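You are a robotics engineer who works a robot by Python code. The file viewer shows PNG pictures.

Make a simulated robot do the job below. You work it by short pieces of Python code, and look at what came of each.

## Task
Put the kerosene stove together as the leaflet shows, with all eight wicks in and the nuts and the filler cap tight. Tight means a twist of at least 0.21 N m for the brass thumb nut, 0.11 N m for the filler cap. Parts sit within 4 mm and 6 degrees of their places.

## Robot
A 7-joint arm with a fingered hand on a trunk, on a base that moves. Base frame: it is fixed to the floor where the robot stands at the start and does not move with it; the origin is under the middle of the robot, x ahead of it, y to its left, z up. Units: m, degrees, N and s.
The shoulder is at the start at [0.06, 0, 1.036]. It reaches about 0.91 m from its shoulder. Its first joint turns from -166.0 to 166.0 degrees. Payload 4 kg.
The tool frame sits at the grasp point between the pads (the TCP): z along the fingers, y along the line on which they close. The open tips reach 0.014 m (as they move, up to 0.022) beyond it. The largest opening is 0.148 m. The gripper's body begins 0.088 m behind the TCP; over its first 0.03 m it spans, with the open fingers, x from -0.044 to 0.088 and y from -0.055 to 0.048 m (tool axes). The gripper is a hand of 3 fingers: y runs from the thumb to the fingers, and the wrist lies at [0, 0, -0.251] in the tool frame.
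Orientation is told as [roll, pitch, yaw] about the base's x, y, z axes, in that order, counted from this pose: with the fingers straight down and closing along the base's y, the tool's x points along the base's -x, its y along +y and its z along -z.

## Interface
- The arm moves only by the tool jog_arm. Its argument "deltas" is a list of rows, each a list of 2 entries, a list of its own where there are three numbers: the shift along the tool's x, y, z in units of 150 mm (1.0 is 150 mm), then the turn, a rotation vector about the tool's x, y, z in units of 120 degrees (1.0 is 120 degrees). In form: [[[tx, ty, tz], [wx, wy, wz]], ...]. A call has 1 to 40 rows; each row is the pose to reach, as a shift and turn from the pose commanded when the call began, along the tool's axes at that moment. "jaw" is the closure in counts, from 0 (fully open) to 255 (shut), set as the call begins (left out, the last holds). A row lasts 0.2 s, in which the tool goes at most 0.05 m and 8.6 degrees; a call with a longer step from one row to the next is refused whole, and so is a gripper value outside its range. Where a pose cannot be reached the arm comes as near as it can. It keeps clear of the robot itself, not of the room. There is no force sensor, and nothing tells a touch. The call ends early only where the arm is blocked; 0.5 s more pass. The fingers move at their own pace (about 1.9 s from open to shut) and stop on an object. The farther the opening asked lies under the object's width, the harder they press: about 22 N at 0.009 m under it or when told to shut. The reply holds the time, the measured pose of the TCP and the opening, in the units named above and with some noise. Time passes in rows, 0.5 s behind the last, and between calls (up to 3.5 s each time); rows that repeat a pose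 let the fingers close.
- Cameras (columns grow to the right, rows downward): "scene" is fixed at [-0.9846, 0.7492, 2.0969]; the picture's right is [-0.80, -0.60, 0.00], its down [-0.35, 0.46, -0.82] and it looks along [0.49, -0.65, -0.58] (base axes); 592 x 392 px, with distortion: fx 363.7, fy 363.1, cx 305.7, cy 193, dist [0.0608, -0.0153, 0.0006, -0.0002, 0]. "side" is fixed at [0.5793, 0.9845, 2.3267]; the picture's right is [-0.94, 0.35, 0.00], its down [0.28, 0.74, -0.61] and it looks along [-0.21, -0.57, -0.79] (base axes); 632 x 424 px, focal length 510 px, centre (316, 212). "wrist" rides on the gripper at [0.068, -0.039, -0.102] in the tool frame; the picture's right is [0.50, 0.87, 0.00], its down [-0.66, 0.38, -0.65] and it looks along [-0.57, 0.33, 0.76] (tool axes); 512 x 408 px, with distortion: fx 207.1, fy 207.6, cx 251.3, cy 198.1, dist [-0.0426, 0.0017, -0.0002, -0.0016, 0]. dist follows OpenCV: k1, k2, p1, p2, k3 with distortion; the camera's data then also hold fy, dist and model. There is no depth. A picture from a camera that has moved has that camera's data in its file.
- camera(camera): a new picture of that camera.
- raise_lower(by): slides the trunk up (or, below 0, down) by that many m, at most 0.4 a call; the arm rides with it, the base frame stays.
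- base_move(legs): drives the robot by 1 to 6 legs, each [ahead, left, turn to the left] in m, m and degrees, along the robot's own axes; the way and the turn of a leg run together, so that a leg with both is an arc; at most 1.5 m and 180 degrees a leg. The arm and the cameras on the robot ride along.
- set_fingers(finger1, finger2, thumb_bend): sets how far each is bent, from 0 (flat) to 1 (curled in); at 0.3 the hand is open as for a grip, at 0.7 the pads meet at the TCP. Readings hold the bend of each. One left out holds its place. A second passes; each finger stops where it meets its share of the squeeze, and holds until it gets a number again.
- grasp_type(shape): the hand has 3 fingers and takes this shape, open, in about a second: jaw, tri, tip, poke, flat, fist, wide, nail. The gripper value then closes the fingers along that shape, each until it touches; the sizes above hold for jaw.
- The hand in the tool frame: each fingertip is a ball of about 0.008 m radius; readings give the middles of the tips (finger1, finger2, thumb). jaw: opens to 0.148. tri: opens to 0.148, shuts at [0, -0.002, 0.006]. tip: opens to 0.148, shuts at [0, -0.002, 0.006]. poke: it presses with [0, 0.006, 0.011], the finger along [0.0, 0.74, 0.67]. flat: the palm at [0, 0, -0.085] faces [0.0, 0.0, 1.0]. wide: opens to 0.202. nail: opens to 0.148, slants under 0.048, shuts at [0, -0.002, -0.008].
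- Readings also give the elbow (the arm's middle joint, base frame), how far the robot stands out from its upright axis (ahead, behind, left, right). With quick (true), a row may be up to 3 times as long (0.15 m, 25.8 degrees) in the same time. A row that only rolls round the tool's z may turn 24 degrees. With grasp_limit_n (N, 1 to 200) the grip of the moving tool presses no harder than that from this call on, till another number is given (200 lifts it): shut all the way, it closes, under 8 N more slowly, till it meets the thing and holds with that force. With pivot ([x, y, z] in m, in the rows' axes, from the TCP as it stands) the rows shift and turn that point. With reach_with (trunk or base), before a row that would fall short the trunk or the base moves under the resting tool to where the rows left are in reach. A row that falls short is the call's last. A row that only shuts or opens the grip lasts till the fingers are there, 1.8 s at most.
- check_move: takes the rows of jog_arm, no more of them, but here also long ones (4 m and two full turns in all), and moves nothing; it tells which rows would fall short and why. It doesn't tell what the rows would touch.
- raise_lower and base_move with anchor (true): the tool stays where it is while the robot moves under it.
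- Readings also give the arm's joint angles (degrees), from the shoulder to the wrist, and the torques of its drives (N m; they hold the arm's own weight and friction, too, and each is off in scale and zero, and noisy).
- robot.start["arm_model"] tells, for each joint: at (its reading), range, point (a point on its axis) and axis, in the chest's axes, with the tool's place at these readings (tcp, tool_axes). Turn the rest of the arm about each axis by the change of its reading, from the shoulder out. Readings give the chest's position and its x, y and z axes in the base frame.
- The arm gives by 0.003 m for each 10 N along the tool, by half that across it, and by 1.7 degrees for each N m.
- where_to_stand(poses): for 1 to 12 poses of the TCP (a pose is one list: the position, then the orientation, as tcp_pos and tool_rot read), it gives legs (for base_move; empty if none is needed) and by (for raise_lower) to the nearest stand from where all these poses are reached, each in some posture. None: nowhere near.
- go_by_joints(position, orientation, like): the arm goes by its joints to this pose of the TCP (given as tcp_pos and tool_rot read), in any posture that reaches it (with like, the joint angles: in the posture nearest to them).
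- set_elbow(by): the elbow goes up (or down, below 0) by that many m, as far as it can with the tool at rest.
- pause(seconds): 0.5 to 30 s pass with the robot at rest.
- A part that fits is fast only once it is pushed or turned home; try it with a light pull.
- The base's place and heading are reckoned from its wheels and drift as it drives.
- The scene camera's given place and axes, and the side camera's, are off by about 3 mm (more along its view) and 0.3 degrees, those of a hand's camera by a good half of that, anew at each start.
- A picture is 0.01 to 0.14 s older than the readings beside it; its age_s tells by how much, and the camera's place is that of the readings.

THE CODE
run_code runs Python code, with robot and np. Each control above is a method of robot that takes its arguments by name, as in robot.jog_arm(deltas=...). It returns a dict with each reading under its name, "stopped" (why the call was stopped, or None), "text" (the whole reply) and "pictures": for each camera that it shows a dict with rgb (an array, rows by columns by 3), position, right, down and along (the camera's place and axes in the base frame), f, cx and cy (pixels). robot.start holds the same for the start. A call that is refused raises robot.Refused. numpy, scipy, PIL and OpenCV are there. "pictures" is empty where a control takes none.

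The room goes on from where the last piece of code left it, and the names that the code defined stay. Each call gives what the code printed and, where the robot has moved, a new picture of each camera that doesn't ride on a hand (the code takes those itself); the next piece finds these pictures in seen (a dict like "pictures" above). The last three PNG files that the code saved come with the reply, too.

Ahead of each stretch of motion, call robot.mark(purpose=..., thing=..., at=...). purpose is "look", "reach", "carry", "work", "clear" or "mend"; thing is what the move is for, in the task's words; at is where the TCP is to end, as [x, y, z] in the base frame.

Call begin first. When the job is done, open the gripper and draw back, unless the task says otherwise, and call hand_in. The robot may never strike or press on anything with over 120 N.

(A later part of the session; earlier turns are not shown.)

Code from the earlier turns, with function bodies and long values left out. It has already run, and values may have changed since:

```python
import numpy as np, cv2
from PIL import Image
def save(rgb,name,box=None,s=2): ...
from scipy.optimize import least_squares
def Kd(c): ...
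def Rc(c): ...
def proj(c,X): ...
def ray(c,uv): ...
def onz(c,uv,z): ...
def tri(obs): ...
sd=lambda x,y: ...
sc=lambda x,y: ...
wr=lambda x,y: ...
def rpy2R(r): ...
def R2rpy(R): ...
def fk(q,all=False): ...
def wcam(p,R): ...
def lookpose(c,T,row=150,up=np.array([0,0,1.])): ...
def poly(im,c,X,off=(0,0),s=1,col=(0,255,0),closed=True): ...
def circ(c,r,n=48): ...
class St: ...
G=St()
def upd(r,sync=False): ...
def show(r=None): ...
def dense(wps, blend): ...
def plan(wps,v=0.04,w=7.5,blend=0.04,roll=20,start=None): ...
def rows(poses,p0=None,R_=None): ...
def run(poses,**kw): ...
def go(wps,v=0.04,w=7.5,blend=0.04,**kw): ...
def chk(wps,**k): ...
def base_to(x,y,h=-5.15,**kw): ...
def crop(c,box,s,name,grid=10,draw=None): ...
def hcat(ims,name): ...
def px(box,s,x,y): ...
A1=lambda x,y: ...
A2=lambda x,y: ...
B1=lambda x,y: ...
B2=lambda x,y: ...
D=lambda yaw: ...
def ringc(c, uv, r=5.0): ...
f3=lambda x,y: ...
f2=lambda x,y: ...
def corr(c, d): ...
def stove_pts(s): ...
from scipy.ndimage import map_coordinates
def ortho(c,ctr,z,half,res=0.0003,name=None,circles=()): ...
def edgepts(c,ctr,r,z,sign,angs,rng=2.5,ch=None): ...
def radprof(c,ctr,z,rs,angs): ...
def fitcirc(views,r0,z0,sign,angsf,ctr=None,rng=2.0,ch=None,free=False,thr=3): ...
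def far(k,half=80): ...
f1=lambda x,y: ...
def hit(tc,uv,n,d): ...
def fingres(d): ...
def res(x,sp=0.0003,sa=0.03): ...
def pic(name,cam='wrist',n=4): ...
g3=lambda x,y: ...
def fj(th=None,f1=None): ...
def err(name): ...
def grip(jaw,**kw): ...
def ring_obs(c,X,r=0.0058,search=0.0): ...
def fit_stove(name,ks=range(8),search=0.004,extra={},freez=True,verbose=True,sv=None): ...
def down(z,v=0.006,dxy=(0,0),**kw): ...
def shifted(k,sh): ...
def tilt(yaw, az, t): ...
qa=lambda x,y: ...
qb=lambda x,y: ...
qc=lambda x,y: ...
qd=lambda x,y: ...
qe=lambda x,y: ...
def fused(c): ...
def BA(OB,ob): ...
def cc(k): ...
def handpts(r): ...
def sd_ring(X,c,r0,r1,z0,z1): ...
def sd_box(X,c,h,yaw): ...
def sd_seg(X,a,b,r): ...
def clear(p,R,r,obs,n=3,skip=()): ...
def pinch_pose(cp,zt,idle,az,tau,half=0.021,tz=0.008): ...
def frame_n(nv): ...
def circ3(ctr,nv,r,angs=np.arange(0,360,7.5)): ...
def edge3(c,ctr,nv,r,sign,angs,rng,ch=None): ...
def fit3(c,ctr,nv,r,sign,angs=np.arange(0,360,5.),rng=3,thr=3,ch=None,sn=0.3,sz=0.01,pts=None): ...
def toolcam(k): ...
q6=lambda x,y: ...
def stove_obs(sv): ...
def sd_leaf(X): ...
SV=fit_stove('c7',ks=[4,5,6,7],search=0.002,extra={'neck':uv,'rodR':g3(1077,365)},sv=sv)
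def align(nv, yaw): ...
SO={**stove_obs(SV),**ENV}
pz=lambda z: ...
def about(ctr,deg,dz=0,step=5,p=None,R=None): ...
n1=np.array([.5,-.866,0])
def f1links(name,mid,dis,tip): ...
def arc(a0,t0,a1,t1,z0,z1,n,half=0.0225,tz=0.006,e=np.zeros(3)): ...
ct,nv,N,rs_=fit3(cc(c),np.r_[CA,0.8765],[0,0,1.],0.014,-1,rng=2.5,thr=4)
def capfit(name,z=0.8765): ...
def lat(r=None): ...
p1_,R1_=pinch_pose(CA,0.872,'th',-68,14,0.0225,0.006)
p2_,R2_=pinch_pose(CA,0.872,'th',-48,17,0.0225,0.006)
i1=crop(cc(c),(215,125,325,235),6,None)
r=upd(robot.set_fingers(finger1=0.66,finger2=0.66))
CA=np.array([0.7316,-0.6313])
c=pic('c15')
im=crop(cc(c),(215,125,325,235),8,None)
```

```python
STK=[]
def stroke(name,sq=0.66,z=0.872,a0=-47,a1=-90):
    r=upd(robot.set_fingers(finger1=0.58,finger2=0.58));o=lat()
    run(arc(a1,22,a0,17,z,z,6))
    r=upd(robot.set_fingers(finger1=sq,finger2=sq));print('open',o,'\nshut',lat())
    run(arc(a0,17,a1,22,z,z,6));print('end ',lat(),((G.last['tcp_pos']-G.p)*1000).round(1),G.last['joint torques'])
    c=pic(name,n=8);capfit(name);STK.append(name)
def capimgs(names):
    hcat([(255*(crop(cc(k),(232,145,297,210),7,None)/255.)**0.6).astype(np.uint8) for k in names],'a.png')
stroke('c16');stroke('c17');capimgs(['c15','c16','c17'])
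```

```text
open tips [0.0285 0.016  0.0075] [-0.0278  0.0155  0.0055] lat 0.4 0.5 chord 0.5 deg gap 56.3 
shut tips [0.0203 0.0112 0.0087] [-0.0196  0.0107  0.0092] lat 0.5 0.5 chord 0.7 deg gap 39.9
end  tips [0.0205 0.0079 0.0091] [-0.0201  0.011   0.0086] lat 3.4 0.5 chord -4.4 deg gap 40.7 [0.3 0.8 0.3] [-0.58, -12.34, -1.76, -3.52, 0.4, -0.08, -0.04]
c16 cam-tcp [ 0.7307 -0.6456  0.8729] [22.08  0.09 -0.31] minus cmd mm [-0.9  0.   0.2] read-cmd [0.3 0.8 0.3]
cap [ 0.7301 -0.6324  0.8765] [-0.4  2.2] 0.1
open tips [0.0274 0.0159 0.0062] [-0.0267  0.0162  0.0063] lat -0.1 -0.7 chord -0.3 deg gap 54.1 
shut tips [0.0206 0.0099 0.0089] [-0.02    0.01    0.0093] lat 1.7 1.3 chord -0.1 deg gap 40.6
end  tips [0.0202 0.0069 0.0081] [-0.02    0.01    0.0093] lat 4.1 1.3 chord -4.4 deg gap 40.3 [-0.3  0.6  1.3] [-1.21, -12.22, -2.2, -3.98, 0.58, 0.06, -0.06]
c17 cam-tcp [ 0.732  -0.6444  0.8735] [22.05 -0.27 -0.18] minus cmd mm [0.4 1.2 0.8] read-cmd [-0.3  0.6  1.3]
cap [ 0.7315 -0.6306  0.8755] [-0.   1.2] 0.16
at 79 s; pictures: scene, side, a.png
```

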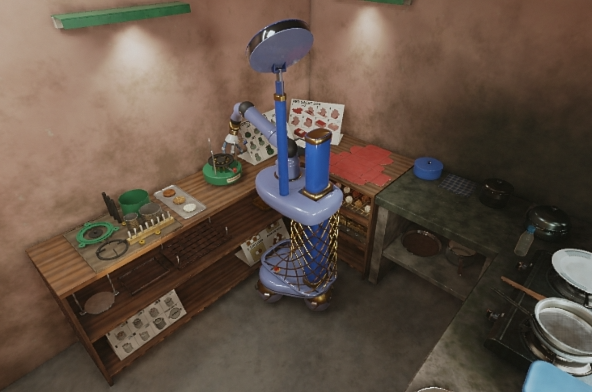

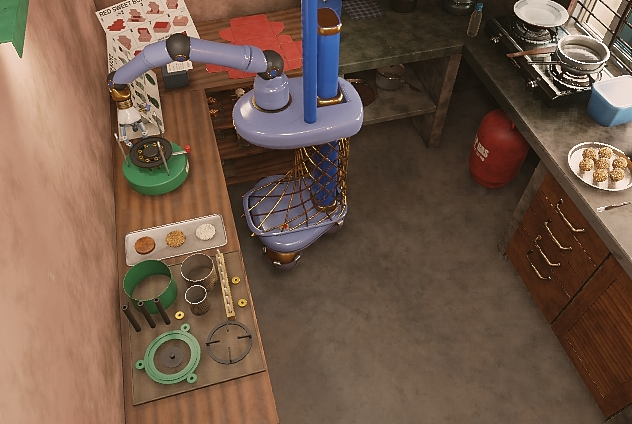

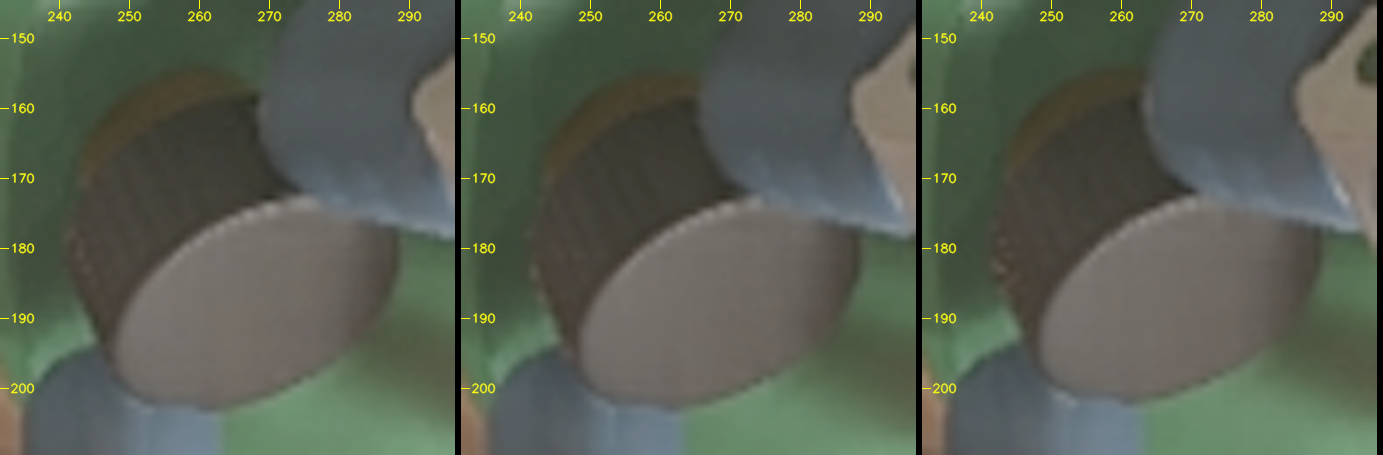

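```python
def reg(a,b,box,mask=None,ch=None):
    # shift of patch 'box' of a as found in b
    x0,y0,x1,y1=box;yy,xx=np.mgrid[y0:y1,x0:x1];m=np.ones(xx.shape,bool) if mask is None else mask(xx,yy)
    A=a['rgb'].astype(float);B=b['rgb'].astype(float)
    A=cv2.GaussianBlur(A,(0,0),.7);B=cv2.GaussianBlur(B,(0,0),.7)
    def f(s): return np.concatenate([(map_coordinates(B[...,k],[yy[m]+s[1],xx[m]+s[0]],order=3)*s[2]+s[3]-A[yy[m],xx[m],k]) for k in range(3)])
    return least_squares(f,[0.01,0.01,1,0],loss='soft_l1',f_scale=3).x[:2]
def capdrop(k,ref='c15'):
    a,b=G.pics[ref],G.pics[k]
    s1=reg(a,b,(243,151,261,164),lambda x,y:(y<156.5+(260-x)*0.45))
    s2=reg(a,b,(246,173,290,200),lambda x,y:((x<266)&(y<192))|((x>274)&(y>182)))
    s3=reg(a,b,(222,120,240,175))
    u=np.array([-0.42,-0.91]);print(k,'foot',s1.round(2),'top',s2.round(2),'rim',s3.round(2),'drop mm %.2f'%((s2-s1)@u*0.7/0.83))
for k in ('c16','c17'): capdrop(k)
```

```text
c16 foot [0.36 0.42] top [0.09 0.05] rim [0.67 0.9 ] drop mm 0.38
c17 foot [-0.22  0.38] top [ 0.13 -0.94] rim [ 0.57 -0.34] drop mm 0.89
at 79 s; pictures: none, as the robot has not moved
```

```python
def chord():
    f=np.array(G.last['fingertips']);d=f[0]-f[1];return np.degrees(np.arctan2(d[1],d[0]))
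z=0.871
for i in range(18,23):
    stroke('c%d'%i,z=z);capdrop('c%d'%i);z-=0.0004
    if chord()<-9: break
capimgs(['c15',STK[-2],STK[-1]])
```

```text
open tips [0.0278 0.0158 0.0058] [-0.0281  0.016   0.0053] lat 0.2 0.2 chord -0.2 deg gap 55.9 
shut tips [0.02   0.0111 0.0094] [-0.0211  0.0101  0.0089] lat 0.4 1.8 chord 1.4 deg gap 41.1
end  tips [0.019  0.0069 0.0087] [-0.0199  0.0112  0.0085] lat 3.5 0.3 chord -6.3 deg gap 39.1 [-0.1 -1.   1.1] [0.28, -11.77, -1.95, -4.07, 0.46, -0.06, -0.05]
c18 cam-tcp [ 0.7306 -0.645   0.8719] [21.96  0.07 -0.16] minus cmd mm [-1.   0.6  0.2] read-cmd [-0.1 -1.   1.1]
cap [ 0.7307 -0.6319  0.8757] [-0.9  2.1] 0.13
c18 foot [0.72 1.83] top [0.76 0.8 ] rim [1.27 1.64] drop mm 0.77
open tips [0.0288 0.0153 0.0066] [-0.0267  0.0158  0.006 ] lat 1.2 -0.3 chord -0.5 deg gap 55.5 
shut tips [0.0207 0.0099 0.0088] [-0.0213  0.0101  0.0104] lat 1.8 1.9 chord -0.3 deg gap 42.0
end  tips [0.0201 0.0076 0.008 ] [-0.0203  0.0122  0.0102] lat 3.5 -0.4 chord -6.5 deg gap 40.7 [-0.4  0.9  1.1] [-0.13, -12.34, -1.78, -3.94, 0.41, -0.05, -0.05]
c19 cam-tcp [ 0.7311 -0.6448  0.8719] [22.19 -0.13  0.17] minus cmd mm [-0.5  0.8  0.6] read-cmd [-0.4  0.9  1.1]
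cap [ 0.7305 -0.6321  0.8761] [-0.8  2.6] 0.1
c19 foot [1.41 1.22] top [-0.26  1.28] rim [1.37 2.09] drop mm 0.55
open tips [0.0268 0.0147 0.0064] [-0.0269  0.0155  0.0069] lat 0.7 0.0 chord -0.9 deg gap 53.7 
shut tips [0.0208 0.0094 0.009 ] [-0.0198  0.0095  0.0093] lat 2.3 1.7 chord -0.1 deg gap 40.6
end  tips [0.02   0.0079 0.0088] [-0.0203  0.0108  0.0093] lat 3.2 0.8 chord -4.1 deg gap 40.4 [-0.4 -0.4  1.4] [0.33, -11.9, -1.83, -3.64, 0.21, -0.19, -0.02]
c20 cam-tcp [ 0.7315 -0.6458  0.8712] [22.03 -0.1  -0.11] minus cmd mm [-0.1 -0.2  0.3] read-cmd [-0.4 -0.4  1.4]
cap [ 0.7316 -0.6325  0.8758] [-4.9 -1.2] 0.1
c20 foot [1.3 1.5] top [-0.12  0.72] rim [1.28 2.36] drop mm 1.11
open tips [0.0279 0.0146 0.0056] [-0.028   0.016   0.0055] lat 1.3 0.1 chord -1.4 deg gap 55.9 
shut tips [0.021  0.0109 0.0086] [-0.0203  0.0099  0.0084] lat 1.1 1.6 chord 1.4 deg gap 41.3
end  tips [0.0209 0.0079 0.0076] [-0.0197  0.0103  0.008 ] lat 3.6 0.9 chord -3.4 deg gap 40.7 [-0.2  0.5 -0.1] [-0.25, -12.45, -1.7, -3.61, 0.48, -0.01, -0.06]
c21 cam-tcp [ 0.7307 -0.6469  0.8719] [22.16 -0.1   0.07] minus cmd mm [-0.9 -1.3  1.4] read-cmd [-0.2  0.5 -0.1]
cap [ 0.7302 -0.6343  0.8767] [-5.2  0.6] 0.1
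c21 foot [1.16 1.75] top [-0.08  0.93] rim [0.98 2.94] drop mm 1.08
open tips [0.0276 0.0144 0.0063] [-0.0276  0.0153  0.0059] lat 1.3 0.6 chord -0.9 deg gap 55.2 
shut tips [0.0208 0.0111 0.0092] [-0.02    0.0099  0.0085] lat 0.8 1.4 chord 1.7 deg gap 40.8
end  tips [0.0207 0.0074 0.0092] [-0.0196  0.0109  0.0091] lat 3.9 0.4 chord -5.0 deg gap 40.5 [-0.4  0.2  1. ] [-0.23, -12.38, -1.7, -3.89, 0.52, -0.13, 0.01]
c22 cam-tcp [ 0.7316 -0.6454  0.8702] [22.17 -0.   -0.23] minus cmd mm [0.  0.2 0.1] read-cmd [-0.4  0.2  1. ]
cap [ 0.7312 -0.6318  0.874 ] [-0.5  1.6] 0.1
c22 foot [1.41 2.27] top [0.24 0.98] rim [1.38 3.43] drop mm 1.40
at 106 s; pictures: scene, side, a.png
```

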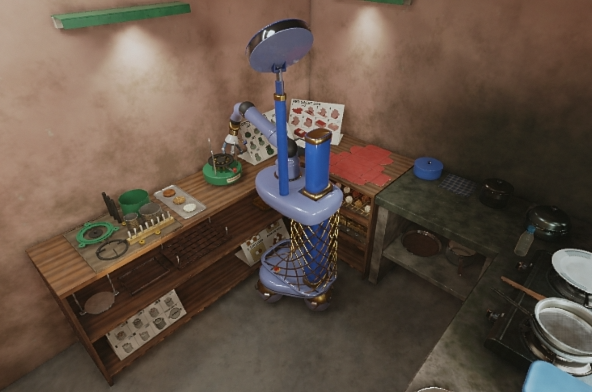

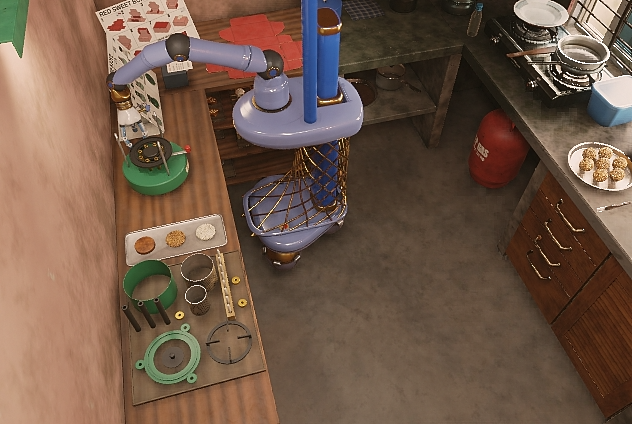

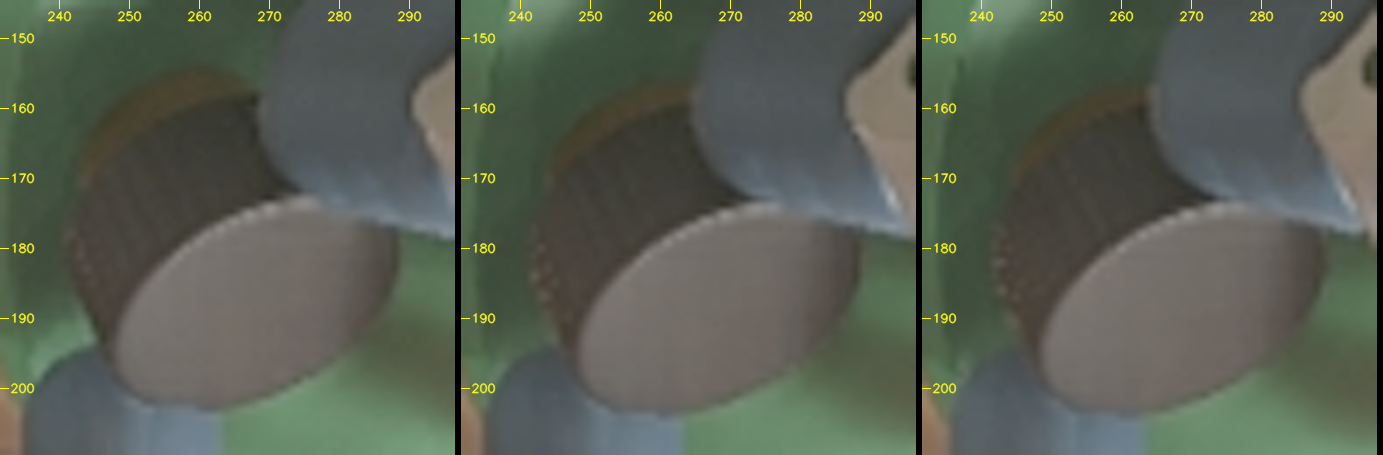

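```python
z=0.8695
for i in range(23,28):
    stroke('c%d'%i,z=z);capdrop('c%d'%i);z-=0.0002
    if chord()<-8.5: break
capimgs(['c22',STK[-2],STK[-1]])
```

```text
open tips [0.0283 0.0156 0.0071] [-0.0274  0.0161  0.006 ] lat 0.6 -0.2 chord -0.5 deg gap 55.7 
shut tips [0.0209 0.0109 0.0087] [-0.0191  0.0099  0.0079] lat 1.0 1.0 chord 1.4 deg gap 40.0
end  tips [0.0205 0.0082 0.0093] [-0.0199  0.0099  0.0089] lat 3.1 1.4 chord -2.4 deg gap 40.4 [1.3 0.8 1.2] [1.66, -11.84, -2.53, -3.82, 0.03, 0.04, -0.1]
c23 cam-tcp [ 0.7319 -0.646   0.8714] [21.87 -0.15 -0.18] minus cmd mm [ 0.3 -0.4  1.2] read-cmd [1.3 0.8 1.2]
cap [ 0.7262 -0.638   0.8817] [ 0.8 -2.1] 0.07
c23 foot [1.66 1.74] top [-0.3   0.45] rim [0.8 3.4] drop mm 1.68
open tips [0.0264 0.0155 0.0071] [-0.0286  0.0163  0.0064] lat -0.2 0.2 chord -0.8 deg gap 55.0 
shut tips [0.0201 0.0103 0.0091] [-0.0201  0.0092  0.0083] lat 1.1 2.1 chord 1.6 deg gap 40.2
end  tips [0.0203 0.0078 0.0071] [-0.0201  0.01    0.0083] lat 3.4 1.4 chord -3.1 deg gap 40.5 [0.3 0.1 0.1] [-0.31, -12.5, -2.12, -3.97, 0.45, -0.06, -0.03]
c24 cam-tcp [ 0.7312 -0.6447  0.8713] [22.06 -0.22 -0.11] minus cmd mm [-0.4  0.9  1.3] read-cmd [0.3 0.1 0.1]
cap [ 0.7303 -0.6337  0.8765] [-4.8  1.6] 0.1
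c24 foot [1.17 2.84] top [0.09 1.01] rim [1.44 4.22] drop mm 1.78
open tips [0.0285 0.0158 0.007 ] [-0.0271  0.0156  0.0071] lat 0.6 0.0 chord 0.2 deg gap 55.6 
shut tips [0.0213 0.0109 0.0088] [-0.0199  0.0095  0.0078] lat 1.2 1.7 chord 1.9 deg gap 41.2
end  tips [0.0206 0.0086 0.0096] [-0.0195  0.0096  0.0078] lat 2.9 1.4 chord -1.4 deg gap 40.2 [0.1 1.3 0.4] [-0.41, -12.43, -2.32, -3.99, 0.43, -0.24, -0.01]
c25 cam-tcp [ 0.7327 -0.6451  0.8704] [22.04 -0.08 -0.11] minus cmd mm [1.1 0.5 0.6] read-cmd [0.1 1.3 0.4]
cap [ 0.7274 -0.6362  0.8786] [-1.6 -0.4] 0.11
c25 foot [1.31 1.94] top [-0.59 -0.22] rim [0.64 3.62] drop mm 2.33
open tips [0.0281 0.016  0.0071] [-0.0277  0.0159  0.0059] lat 0.2 0.1 chord 0.1 deg gap 55.8 
shut tips [0.021  0.0103 0.0095] [-0.0201  0.0101  0.0082] lat 1.6 1.3 chord 0.3 deg gap 41.1
end  tips [0.021  0.0084 0.0082] [-0.0186  0.0089  0.0084] lat 3.2 1.6 chord -0.7 deg gap 39.6 [0.3 0.1 0.5] [-0.47, -12.27, -1.87, -4.02, 0.39, 0.04, -0.07]
c26 cam-tcp [ 0.7332 -0.6454  0.8704] [22.28 -0.04  0.  ] minus cmd mm [1.6 0.2 0.8] read-cmd [0.3 0.1 0.5]
cap [ 0.7281 -0.6367  0.8781] [-1.8 -0.7] 0.13
c26 foot [1.76 1.63] top [-0.59 -0.44] rim [0.94 3.84] drop mm 2.42
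open tips [0.0282 0.0152 0.0056] [-0.028   0.0166  0.0061] lat 0.9 -0.4 chord -1.4 deg gap 56.2 
shut tips [0.0212 0.0099 0.0089] [-0.02    0.0102  0.0084] lat 2.0 1.2 chord -0.4 deg gap 41.2
end  tips [0.0215 0.0081 0.0075] [-0.0199  0.0103  0.0089] lat 3.7 1.0 chord -3.0 deg gap 41.5 [0.2 0.1 1.3] [-1.65, -12.39, -1.61, -3.78, 0.49, 0.2, -0.03]
c27 cam-tcp [ 0.7315 -0.6463  0.8708] [22.05  0.03  0.04] minus cmd mm [-0.1 -0.7  1.4] read-cmd [0.2 0.1 1.3]
cap [ 0.731  -0.6333  0.8754] [-5.2  0.4] 0.17
c27 foot [1.87 3.1 ] top [-0.22  0.84] rim [1.8  5.44] drop mm 2.47
at 133 s; pictures: scene, side, a.png
```

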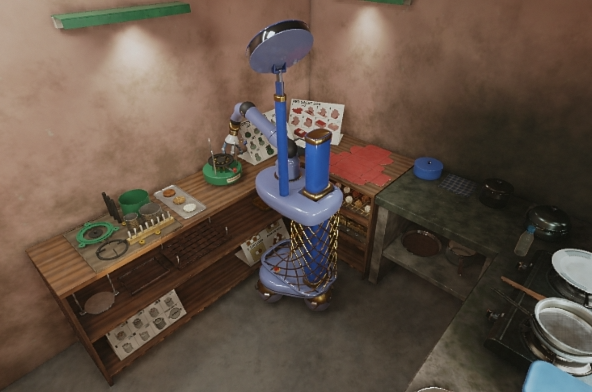

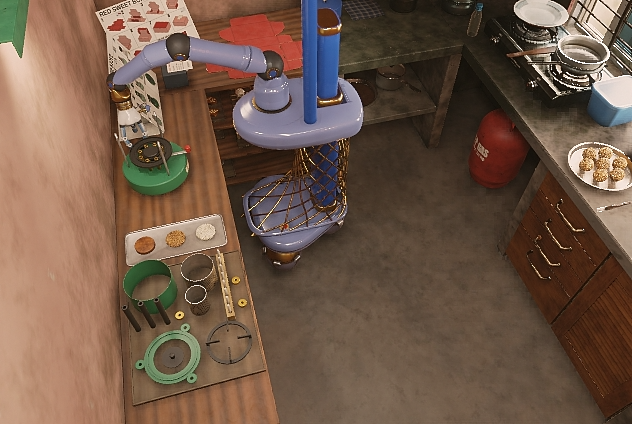

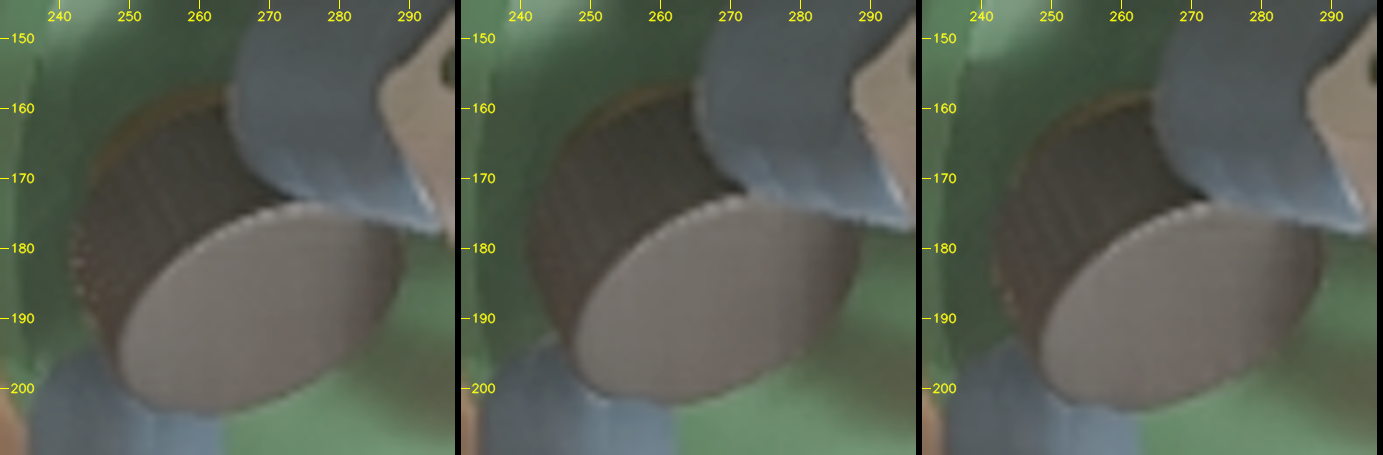

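```python
z=0.8685
for i in range(28,34):
    stroke('c%d'%i,z=z);capdrop('c%d'%i);z-=0.0002
    if chord()<-7.5: break
capimgs(['c27',STK[-2],STK[-1]])
```

```text
open tips [0.0271 0.015  0.0062] [-0.0282  0.0159  0.0071] lat 0.6 0.3 chord -0.9 deg gap 55.3 
shut tips [0.0224 0.0121 0.0098] [-0.0192  0.0106  0.0086] lat 0.7 0.4 chord 2.1 deg gap 41.6
end  tips [0.0207 0.0091 0.0087] [-0.0191  0.0093  0.0077] lat 2.5 1.5 chord -0.3 deg gap 39.8 [1.2 0.8 0. ] [0.79, -11.61, -2.0, -3.4, 0.0, 0.13, -0.09]
c28 cam-tcp [ 0.7317 -0.6449  0.87  ] [21.92  0.1  -0.17] minus cmd mm [0.1 0.7 0.8] read-cmd [1.2 0.8 0. ]
cap [ 0.7311 -0.6329  0.8747] [-5.1  0.7] 0.11
c28 foot [3.29 2.52] top [-0.16  0.19] rim [1.48 5.59] drop mm 3.01
open tips [0.0283 0.014  0.0068] [-0.0286  0.0165  0.0059] lat 2.0 0.0 chord -2.5 deg gap 57.0 
shut tips [0.0215 0.0107 0.0092] [-0.019   0.0103  0.0078] lat 1.5 0.6 chord 0.6 deg gap 40.5
end  tips [0.0223 0.0094 0.009 ] [-0.019   0.009   0.0074] lat 3.0 1.7 chord 0.6 deg gap 41.3 [1.2 1.  0.4] [-0.82, -11.97, -2.02, -3.97, 0.31, -0.03, -0.02]
c29 cam-tcp [ 0.7332 -0.6454  0.8699] [22.03 -0.26 -0.05] minus cmd mm [1.6 0.2 0.9] read-cmd [1.2 1.  0.4]
cap [ 0.7306 -0.6342  0.8755] [-5.4  1.6] 0.13
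c29 foot [2.82 2.75] top [ 0.06 -0.34] rim [2.12 5.03] drop mm 3.35
open tips [0.0267 0.015  0.0055] [-0.0282  0.016   0.0066] lat 0.4 0.2 chord -1.0 deg gap 54.9 
shut tips [0.0215 0.0102 0.0084] [-0.0195  0.0092  0.0095] lat 1.9 1.8 chord 1.4 deg gap 41.0
end  tips [0.021  0.0074 0.0082] [-0.0184  0.0099  0.0091] lat 4.1 0.6 chord -3.6 deg gap 39.5 [1.1 0.6 0.5] [-0.71, -12.54, -1.91, -4.03, 0.4, -0.01, -0.05]
c30 cam-tcp [ 0.7313 -0.6443  0.8686] [22.03 -0.17 -0.1 ] minus cmd mm [-0.3  1.3 -0.2] read-cmd [1.1 0.6 0.5]
cap [ 0.666  -0.7337  0.9514] [ 0.2 -0.9] 0.0
c30 foot [1.34 3.33] top [-1.08 -0.33] rim [1.   5.67] drop mm 3.67
open tips [0.0279 0.0162 0.006 ] [-0.0275  0.0158  0.006 ] lat -0.1 0.1 chord 0.4 deg gap 55.4 
shut tips [0.0213 0.011  0.0085] [-0.0198  0.01    0.0077] lat 1.1 1.2 chord 1.4 deg gap 41.1
end  tips [0.0216 0.009  0.0082] [-0.0187  0.0091  0.0075] lat 3.0 1.5 chord -0.1 deg gap 40.3 [ 1.6  0.4 -1.2] [0.11, -12.33, -1.82, -4.2, 0.49, -0.21, -0.05]
c31 cam-tcp [ 0.7319 -0.646   0.8695] [22.27 -0.14 -0.12] minus cmd mm [ 0.3 -0.4  1. ] read-cmd [ 1.6  0.4 -1.2]
cap [ 0.6963 -0.676   0.9232] [-56.2   0.3] 0.15
c31 foot [3.41 2.28] top [-0.99 -0.99] rim [1.21 5.77] drop mm 4.07
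open tips [0.0279 0.0147 0.0068] [-0.0278  0.0154  0.0076] lat 1.2 0.6 chord -0.7 deg gap 55.7 
shut tips [0.0213 0.0105 0.0094] [-0.0189  0.0085  0.0078] lat 1.6 2.1 chord 2.8 deg gap 40.3
end  tips [0.0217 0.0087 0.0085] [-0.0188  0.0097  0.0084] lat 3.3 1.0 chord -1.4 deg gap 40.5 [ 0.7 -0.1  0.4] [-0.77, -12.81, -1.5, -4.08, 0.68, -0.05, -0.04]
c32 cam-tcp [ 0.7323 -0.6451  0.8695] [22.11 -0.11 -0.17] minus cmd mm [0.7 0.5 1.1] read-cmd [ 0.7 -0.1  0.4]
cap [ 0.731  -0.6324  0.8719] [-0.2  1.9] 0.12
c32 foot [3.8  3.21] top [-0.62 -0.45] rim [2.13 6.26] drop mm 4.38
open tips [0.0283 0.0153 0.0067] [-0.0281  0.016   0.0058] lat 0.9 0.2 chord -0.7 deg gap 56.4 
shut tips [0.0223 0.0116 0.0093] [-0.0191  0.0089  0.0085] lat 1.1 1.8 chord 3.7 deg gap 41.5
end  tips [0.0217 0.0093 0.0093] [-0.0185  0.0103  0.0078] lat 2.8 0.3 chord -1.4 deg gap 40.2 [1.5 0.6 1.5] [-0.13, -11.63, -1.62, -4.05, 0.39, 0.14, -0.11]
c33 cam-tcp [ 0.7334 -0.6461  0.8697] [22.05 -0.39 -0.12] minus cmd mm [ 1.8 -0.5  1.5] read-cmd [1.5 0.6 1.5]
cap [ 0.7275 -0.6368  0.877 ] [3.6 1.1] 0.1
c33 foot [3.15 3.71] top [-0.33 -0.91] rim [2.32 5.94] drop mm 4.78
at 166 s; pictures: scene, side, a.png
```

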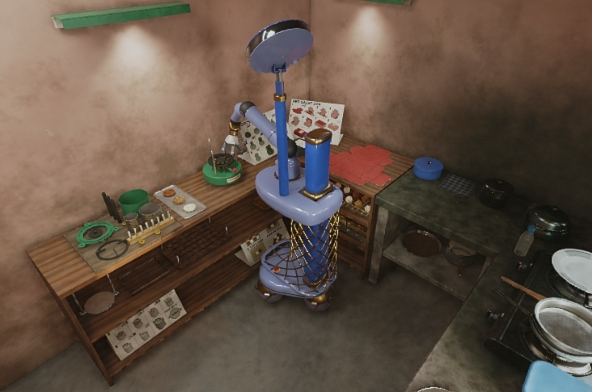

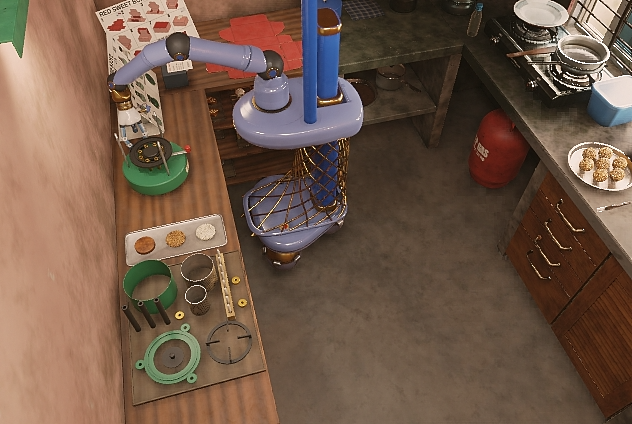

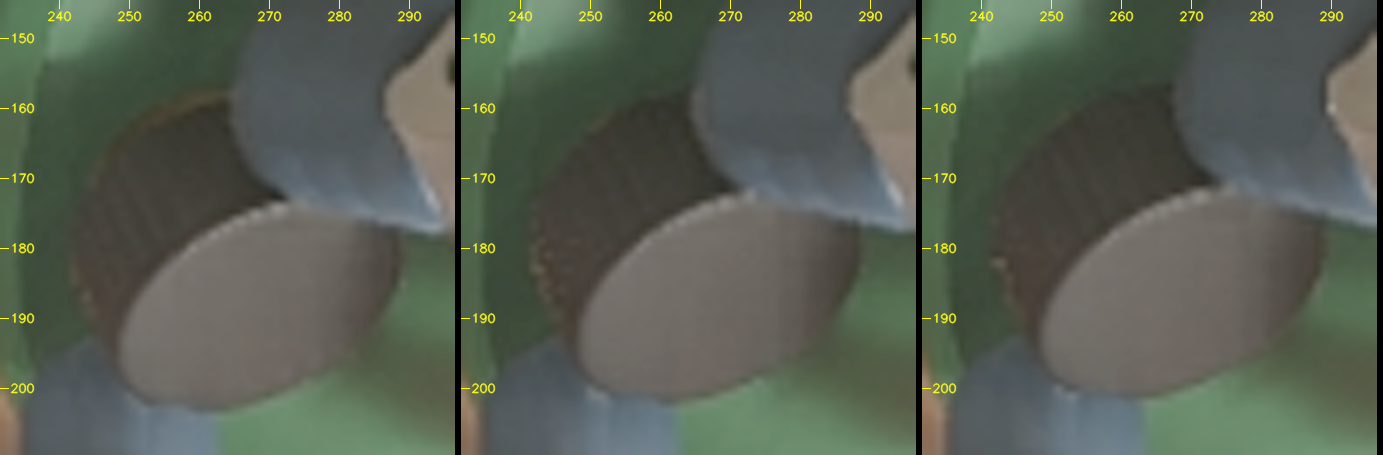

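```python
def capfit(name,z=0): pass
z=0.8678
for i in range(34,38):
    stroke('c%d'%i,z=z);capdrop('c%d'%i)
    if chord()<-6.5: break
capimgs(['c33',STK[-2],STK[-1]])
```

```text
open tips [0.0278 0.0146 0.006 ] [-0.027   0.0159  0.0059] lat 1.3 -0.3 chord -1.4 deg gap 54.8 
shut tips [0.0219 0.0112 0.0097] [-0.0183  0.0096  0.0074] lat 1.3 0.8 chord 2.3 deg gap 40.3
end  tips [0.0216 0.0092 0.009 ] [-0.0189  0.0099  0.0085] lat 2.8 0.9 chord -1.0 deg gap 40.5 [0.5 0.1 0.4] [-1.25, -11.71, -1.71, -3.74, 0.38, 0.29, -0.04]
c34 cam-tcp [ 0.7334 -0.6449  0.8688] [22.    0.18  0.11] minus cmd mm [1.8 0.7 0.3] read-cmd [0.5 0.1 0.4]
c34 foot [3.85 3.79] top [ 0.09 -0.97] rim [3.28 6.63] drop mm 4.98
open tips [0.0286 0.0157 0.0057] [-0.0277  0.0164  0.0061] lat 0.7 -0.4 chord -0.7 deg gap 56.3 
shut tips [0.0224 0.0107 0.0101] [-0.0195  0.01    0.008 ] lat 1.9 1.1 chord 1.0 deg gap 42.0
end  tips [0.0197 0.0034 0.0083] [-0.019  0.011  0.008] lat 6.9 -0.0 chord -11.1 deg gap 39.4 [ 1.1 -0.7  1.4] [-2.91, -11.89, -0.68, -3.68, 0.87, 0.53, 0.04]
c35 cam-tcp [ 0.7317 -0.6444  0.87  ] [21.87  0.03 -0.14] minus cmd mm [0.1 1.2 1.5] read-cmd [ 1.1 -0.7  1.4]
c35 foot [-2.52  7.61] top [-0.15 -0.6 ] rim [3.4  6.31] drop mm 5.47
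at 177 s; pictures: scene, side, a.png
```

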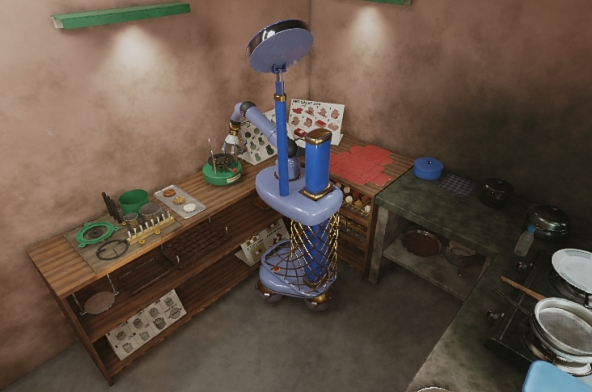

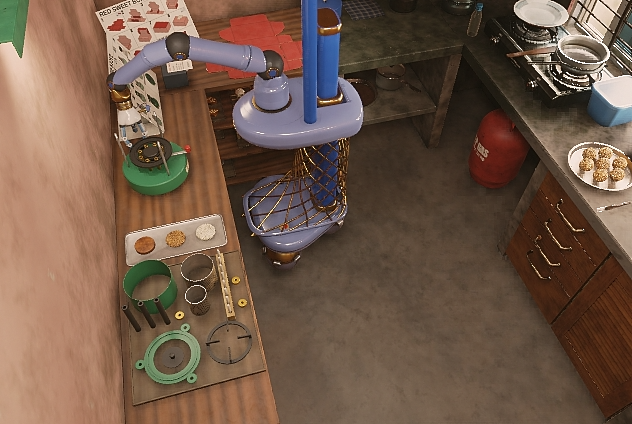

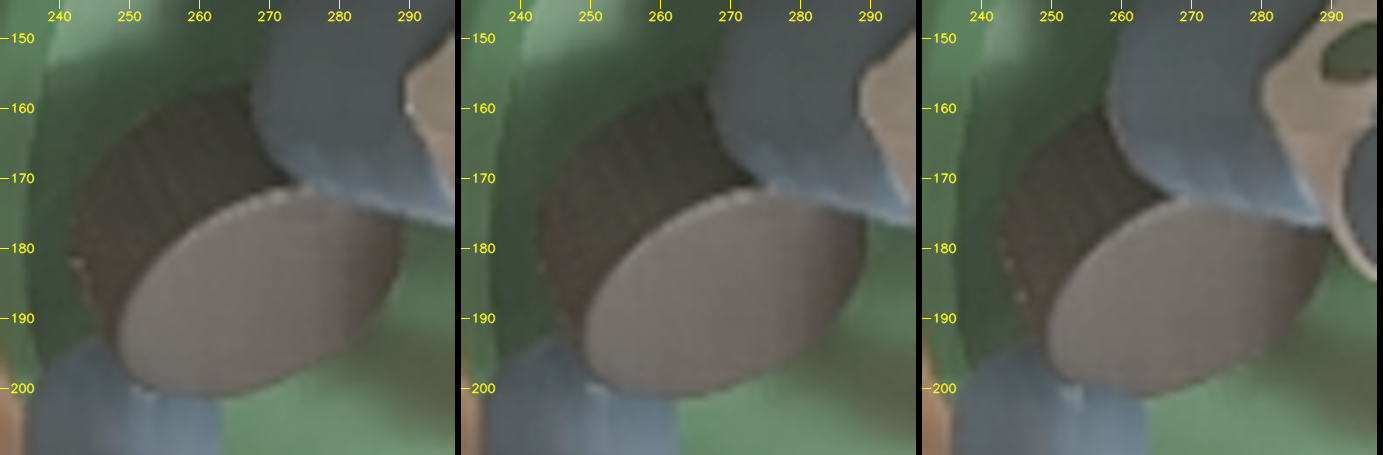

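```python
z=0.869
upd(robot.set_fingers(finger1=0.58,finger2=0.58));print('open',lat(),G.last['joint torques'])
run(arc(-90,22,-47,17,0.8678,z,6));print('back',lat(),G.last['joint torques'])
upd(robot.set_fingers(finger1=0.72,finger2=0.72));print('shut',lat(),(G.last['tcp_pos']-G.p)*1000,G.last['joint torques'])
c=pic('d0',n=8)
run(arc(-47,17,-65,18,z,z+0.001,4));print('mid ',lat(),((G.last['tcp_pos']-G.p)*1000).round(1),G.last['joint torques'])
c=pic('d1',n=8);capimgs(['d0','d1'])
```

```text
open tips [0.0276 0.0154 0.0058] [-0.027   0.0165  0.0066] lat 0.5 -0.8 chord -1.2 deg gap 54.6 [-0.48, -12.22, -1.63, -3.91, 0.35, 0.22, -0.08]
back tips [0.0276 0.0154 0.0058] [-0.0288  0.0164  0.0056] lat 0.5 0.2 chord -1.0 deg gap 56.4 [-0.38, -13.42, -1.53, -4.22, 0.2, 0.26, -0.03]
shut tips [0.0217 0.0106 0.0091] [-0.0187  0.0099  0.0089] lat 1.7 0.8 chord 1.0 deg gap 40.4 [0.5311 1.0687 0.8603] [0.82, -12.15, -1.97, -4.07, -0.08, -0.27, -0.06]
d0 cam-tcp [ 0.7417 -0.6396  0.8723] [17.1  -0.31 43.12] minus cmd mm [0.5 2.1 1.4] read-cmd [0.5 1.1 0.9]
mid  tips [0.0206 0.0066 0.0091] [-0.0194  0.0123  0.0097] lat 4.6 -1.0 chord -8.1 deg gap 40.4 [1.7 1.3 1.2] [0.09, -12.81, -2.25, -3.8, 0.04, -0.04, -0.02]
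d1 cam-tcp [ 0.7379 -0.644   0.8727] [17.7  -0.24 24.86] minus cmd mm [0.3 0.2 1. ] read-cmd [1.7 1.3 1.2]
at 182 s; pictures: scene, side, a.png
```

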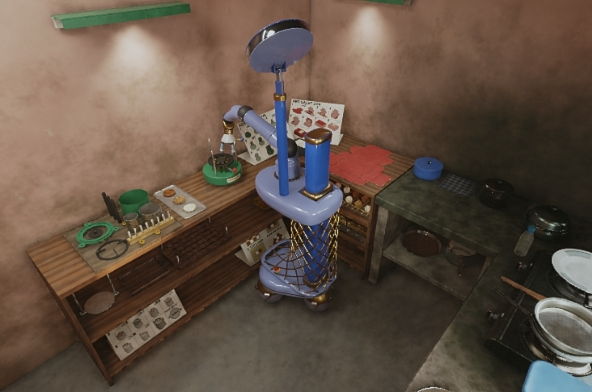

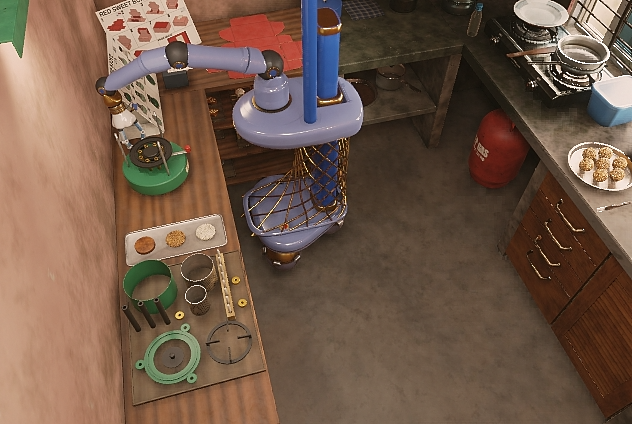

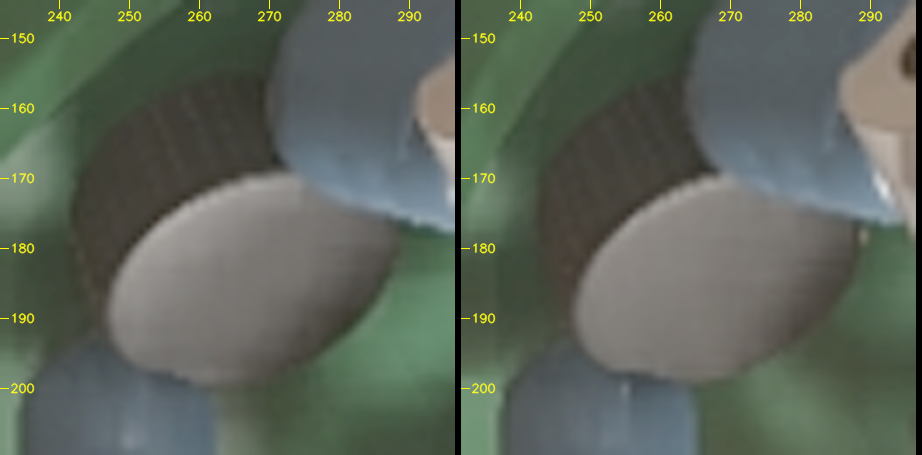

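```python
run(arc(-65,18,-92,22,z+0.001,z+0.001,5),grasp_limit_n=200);print('end ',lat(),((G.last['tcp_pos']-G.p)*1000).round(1),G.last['joint torques'],G.last['tool_rot'])
c=pic('d2',n=8);capimgs(['c34','c35','d2'])
```

```text
end  tips [0.0192 0.0034 0.0079] [-0.0187  0.0104  0.0095] lat 6.7 0.3 chord -10.5 deg gap 38.6 [ 1.5 -0.2  0.5] [-3.49, -12.02, -0.7, -3.62, 0.8, 0.5, 0.05] [22.1, 0.0, -1.9]
d2 cam-tcp [ 0.7324 -0.6454  0.8708] [22.09 -0.08 -1.9 ] minus cmd mm [1.3 0.2 0.1] read-cmd [ 1.5 -0.2  0.5]
at 183 s; pictures: scene, side, a.png
```

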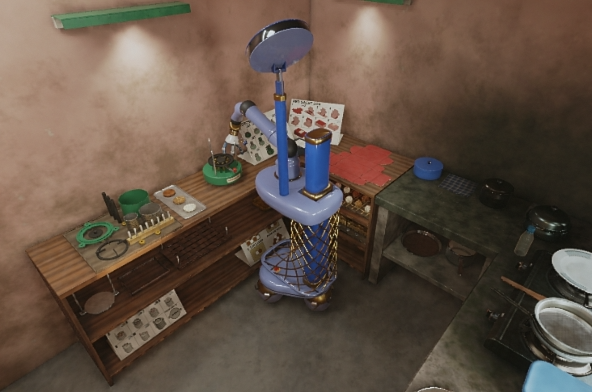

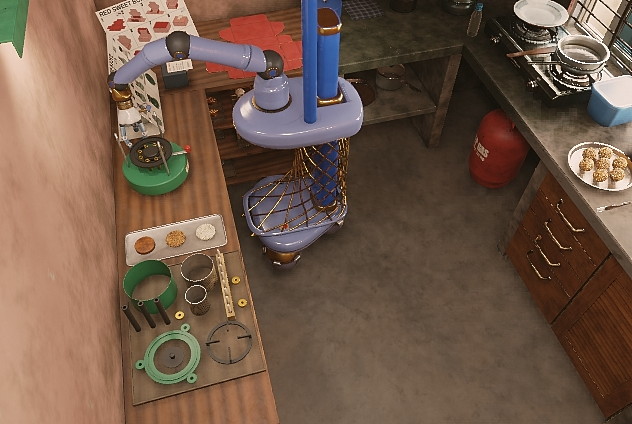

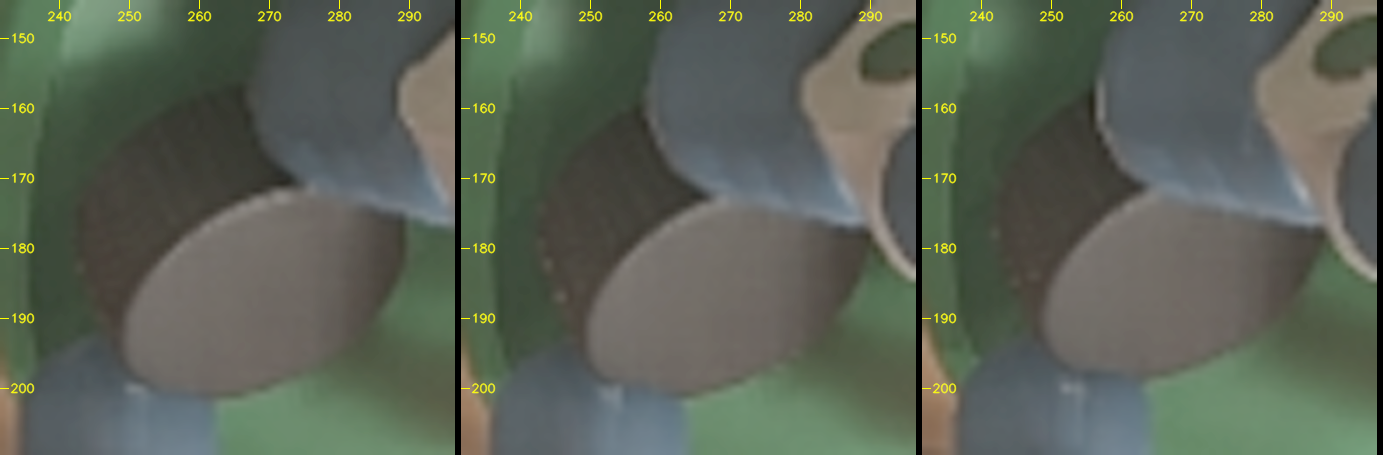

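```python
z=0.8685
upd(robot.set_fingers(finger1=0.58,finger2=0.58));print('open',lat(),G.last['joint torques'])
run(arc(-92,22,-47,17,z+0.001,z,6));print('back',lat(),G.last['joint torques'])
upd(robot.set_fingers(finger1=0.76,finger2=0.76));print('shut',lat(),(G.last['tcp_pos']-G.p)*1000,G.last['joint torques'])
ps=arc(-47,17,-72,18.5,z,z+0.001,6);bias=[0.0015,0.003,0.003,0.003,0.003,0.003]
run([(p_+R_[:,0]*b_,R_) for (p_,R_),b_ in zip(ps,bias)]);print('mid ',lat(),((G.last['tcp_pos']-G.p)*1000).round(1),G.last['joint torques'])
c=pic('d3',n=8);capimgs(['d1','d3'])
```

```text
open tips [0.0275 0.0148 0.0055] [-0.0267  0.0163  0.0075] lat 0.9 -0.8 chord -1.6 deg gap 54.3 [-0.38, -12.11, -1.47, -3.62, 0.27, 0.22, -0.06]
back tips [0.0278 0.0156 0.006 ] [-0.0284  0.0163  0.0058] lat 0.4 0.1 chord -0.7 deg gap 56.2 [-0.37, -13.65, -1.55, -4.05, 0.27, 0.13, -0.03]
shut tips [0.0219 0.0094 0.0068] [-0.0186  0.0085  0.0062] lat 2.8 1.9 chord 1.3 deg gap 40.5 [-0.3689  0.9687  0.4603] [0.85, -13.47, -1.9, -4.77, 0.06, -0.35, -0.05]
mid  tips [0.0188 0.006  0.0054] [-0.0212  0.0113  0.0072] lat 4.2 0.8 chord -7.5 deg gap 40.4 [2.4 0.6 0.3] [0.51, -12.41, -2.42, -3.28, -0.13, 0.33, -0.02]
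d3 cam-tcp [ 0.735  -0.6444  0.8708] [18.28 -0.15 17.9 ] minus cmd mm [ 1.9  1.4 -0.2] read-cmd [2.4 0.6 0.3]
at 189 s; pictures: scene, side, a.png
```

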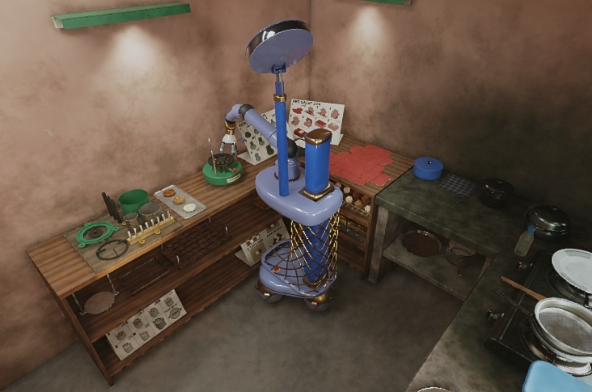

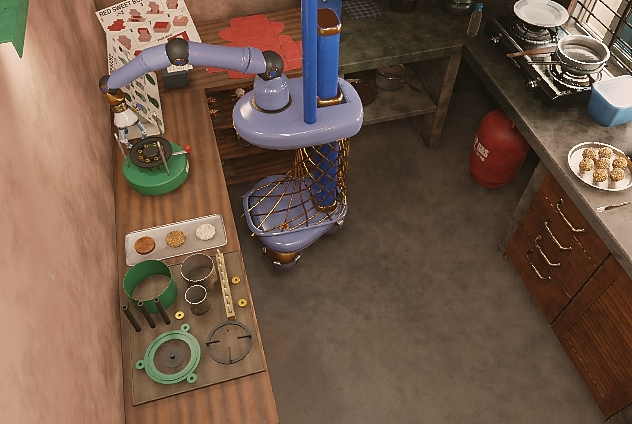

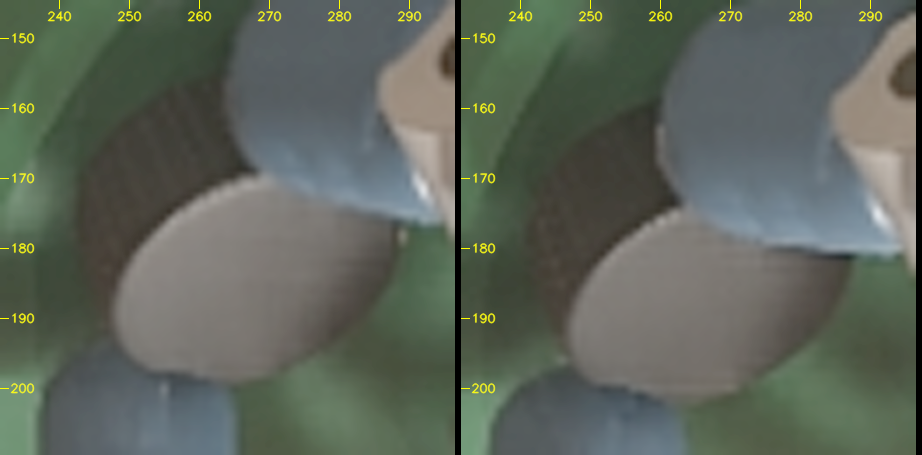

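```python
ps=arc(-72,18.5,-92,22,z+0.001,z+0.001,5)
run([(p_+R_[:,0]*0.003,R_) for (p_,R_) in ps]);print('end ',lat(),((G.last['tcp_pos']-G.p)*1000).round(1),G.last['joint torques'])
for i in range(2):
    upd(robot.pause(seconds=0.5));print('    ',lat(),G.last['joint torques'])
c=pic('d4',n=8);capimgs(['d2','d4']);crop(cc(c),(215,110,420,310),5,'b.png');
```

```text
end  tips [0.0162 0.003  0.0022] [-0.0213  0.0111  0.0057] lat 5.5 1.0 chord -12.2 deg gap 38.5 [ 2.8 -0.9  0.2] [-1.55, -12.0, -0.8, -3.06, 0.51, 0.71, -0.07]
     tips [0.0162 0.003  0.0022] [-0.0213  0.0111  0.0057] lat 5.5 1.0 chord -12.2 deg gap 38.5 [-2.39, -11.43, -1.04, -3.41, 0.53, 0.7, -0.07]
     tips [0.0162 0.003  0.0022] [-0.0213  0.0111  0.0057] lat 5.5 1.0 chord -12.2 deg gap 38.5 [-2.26, -11.7, -0.81, -3.31, 0.5, 0.7, -0.08]
d4 cam-tcp [ 0.7298 -0.6455  0.8713] [21.96 -0.27 -1.82] minus cmd mm [ 1.7 -0.   1.1] read-cmd [ 2.8 -0.9  0.2]
at 191 s; pictures: scene, side, a.png, b.png
```

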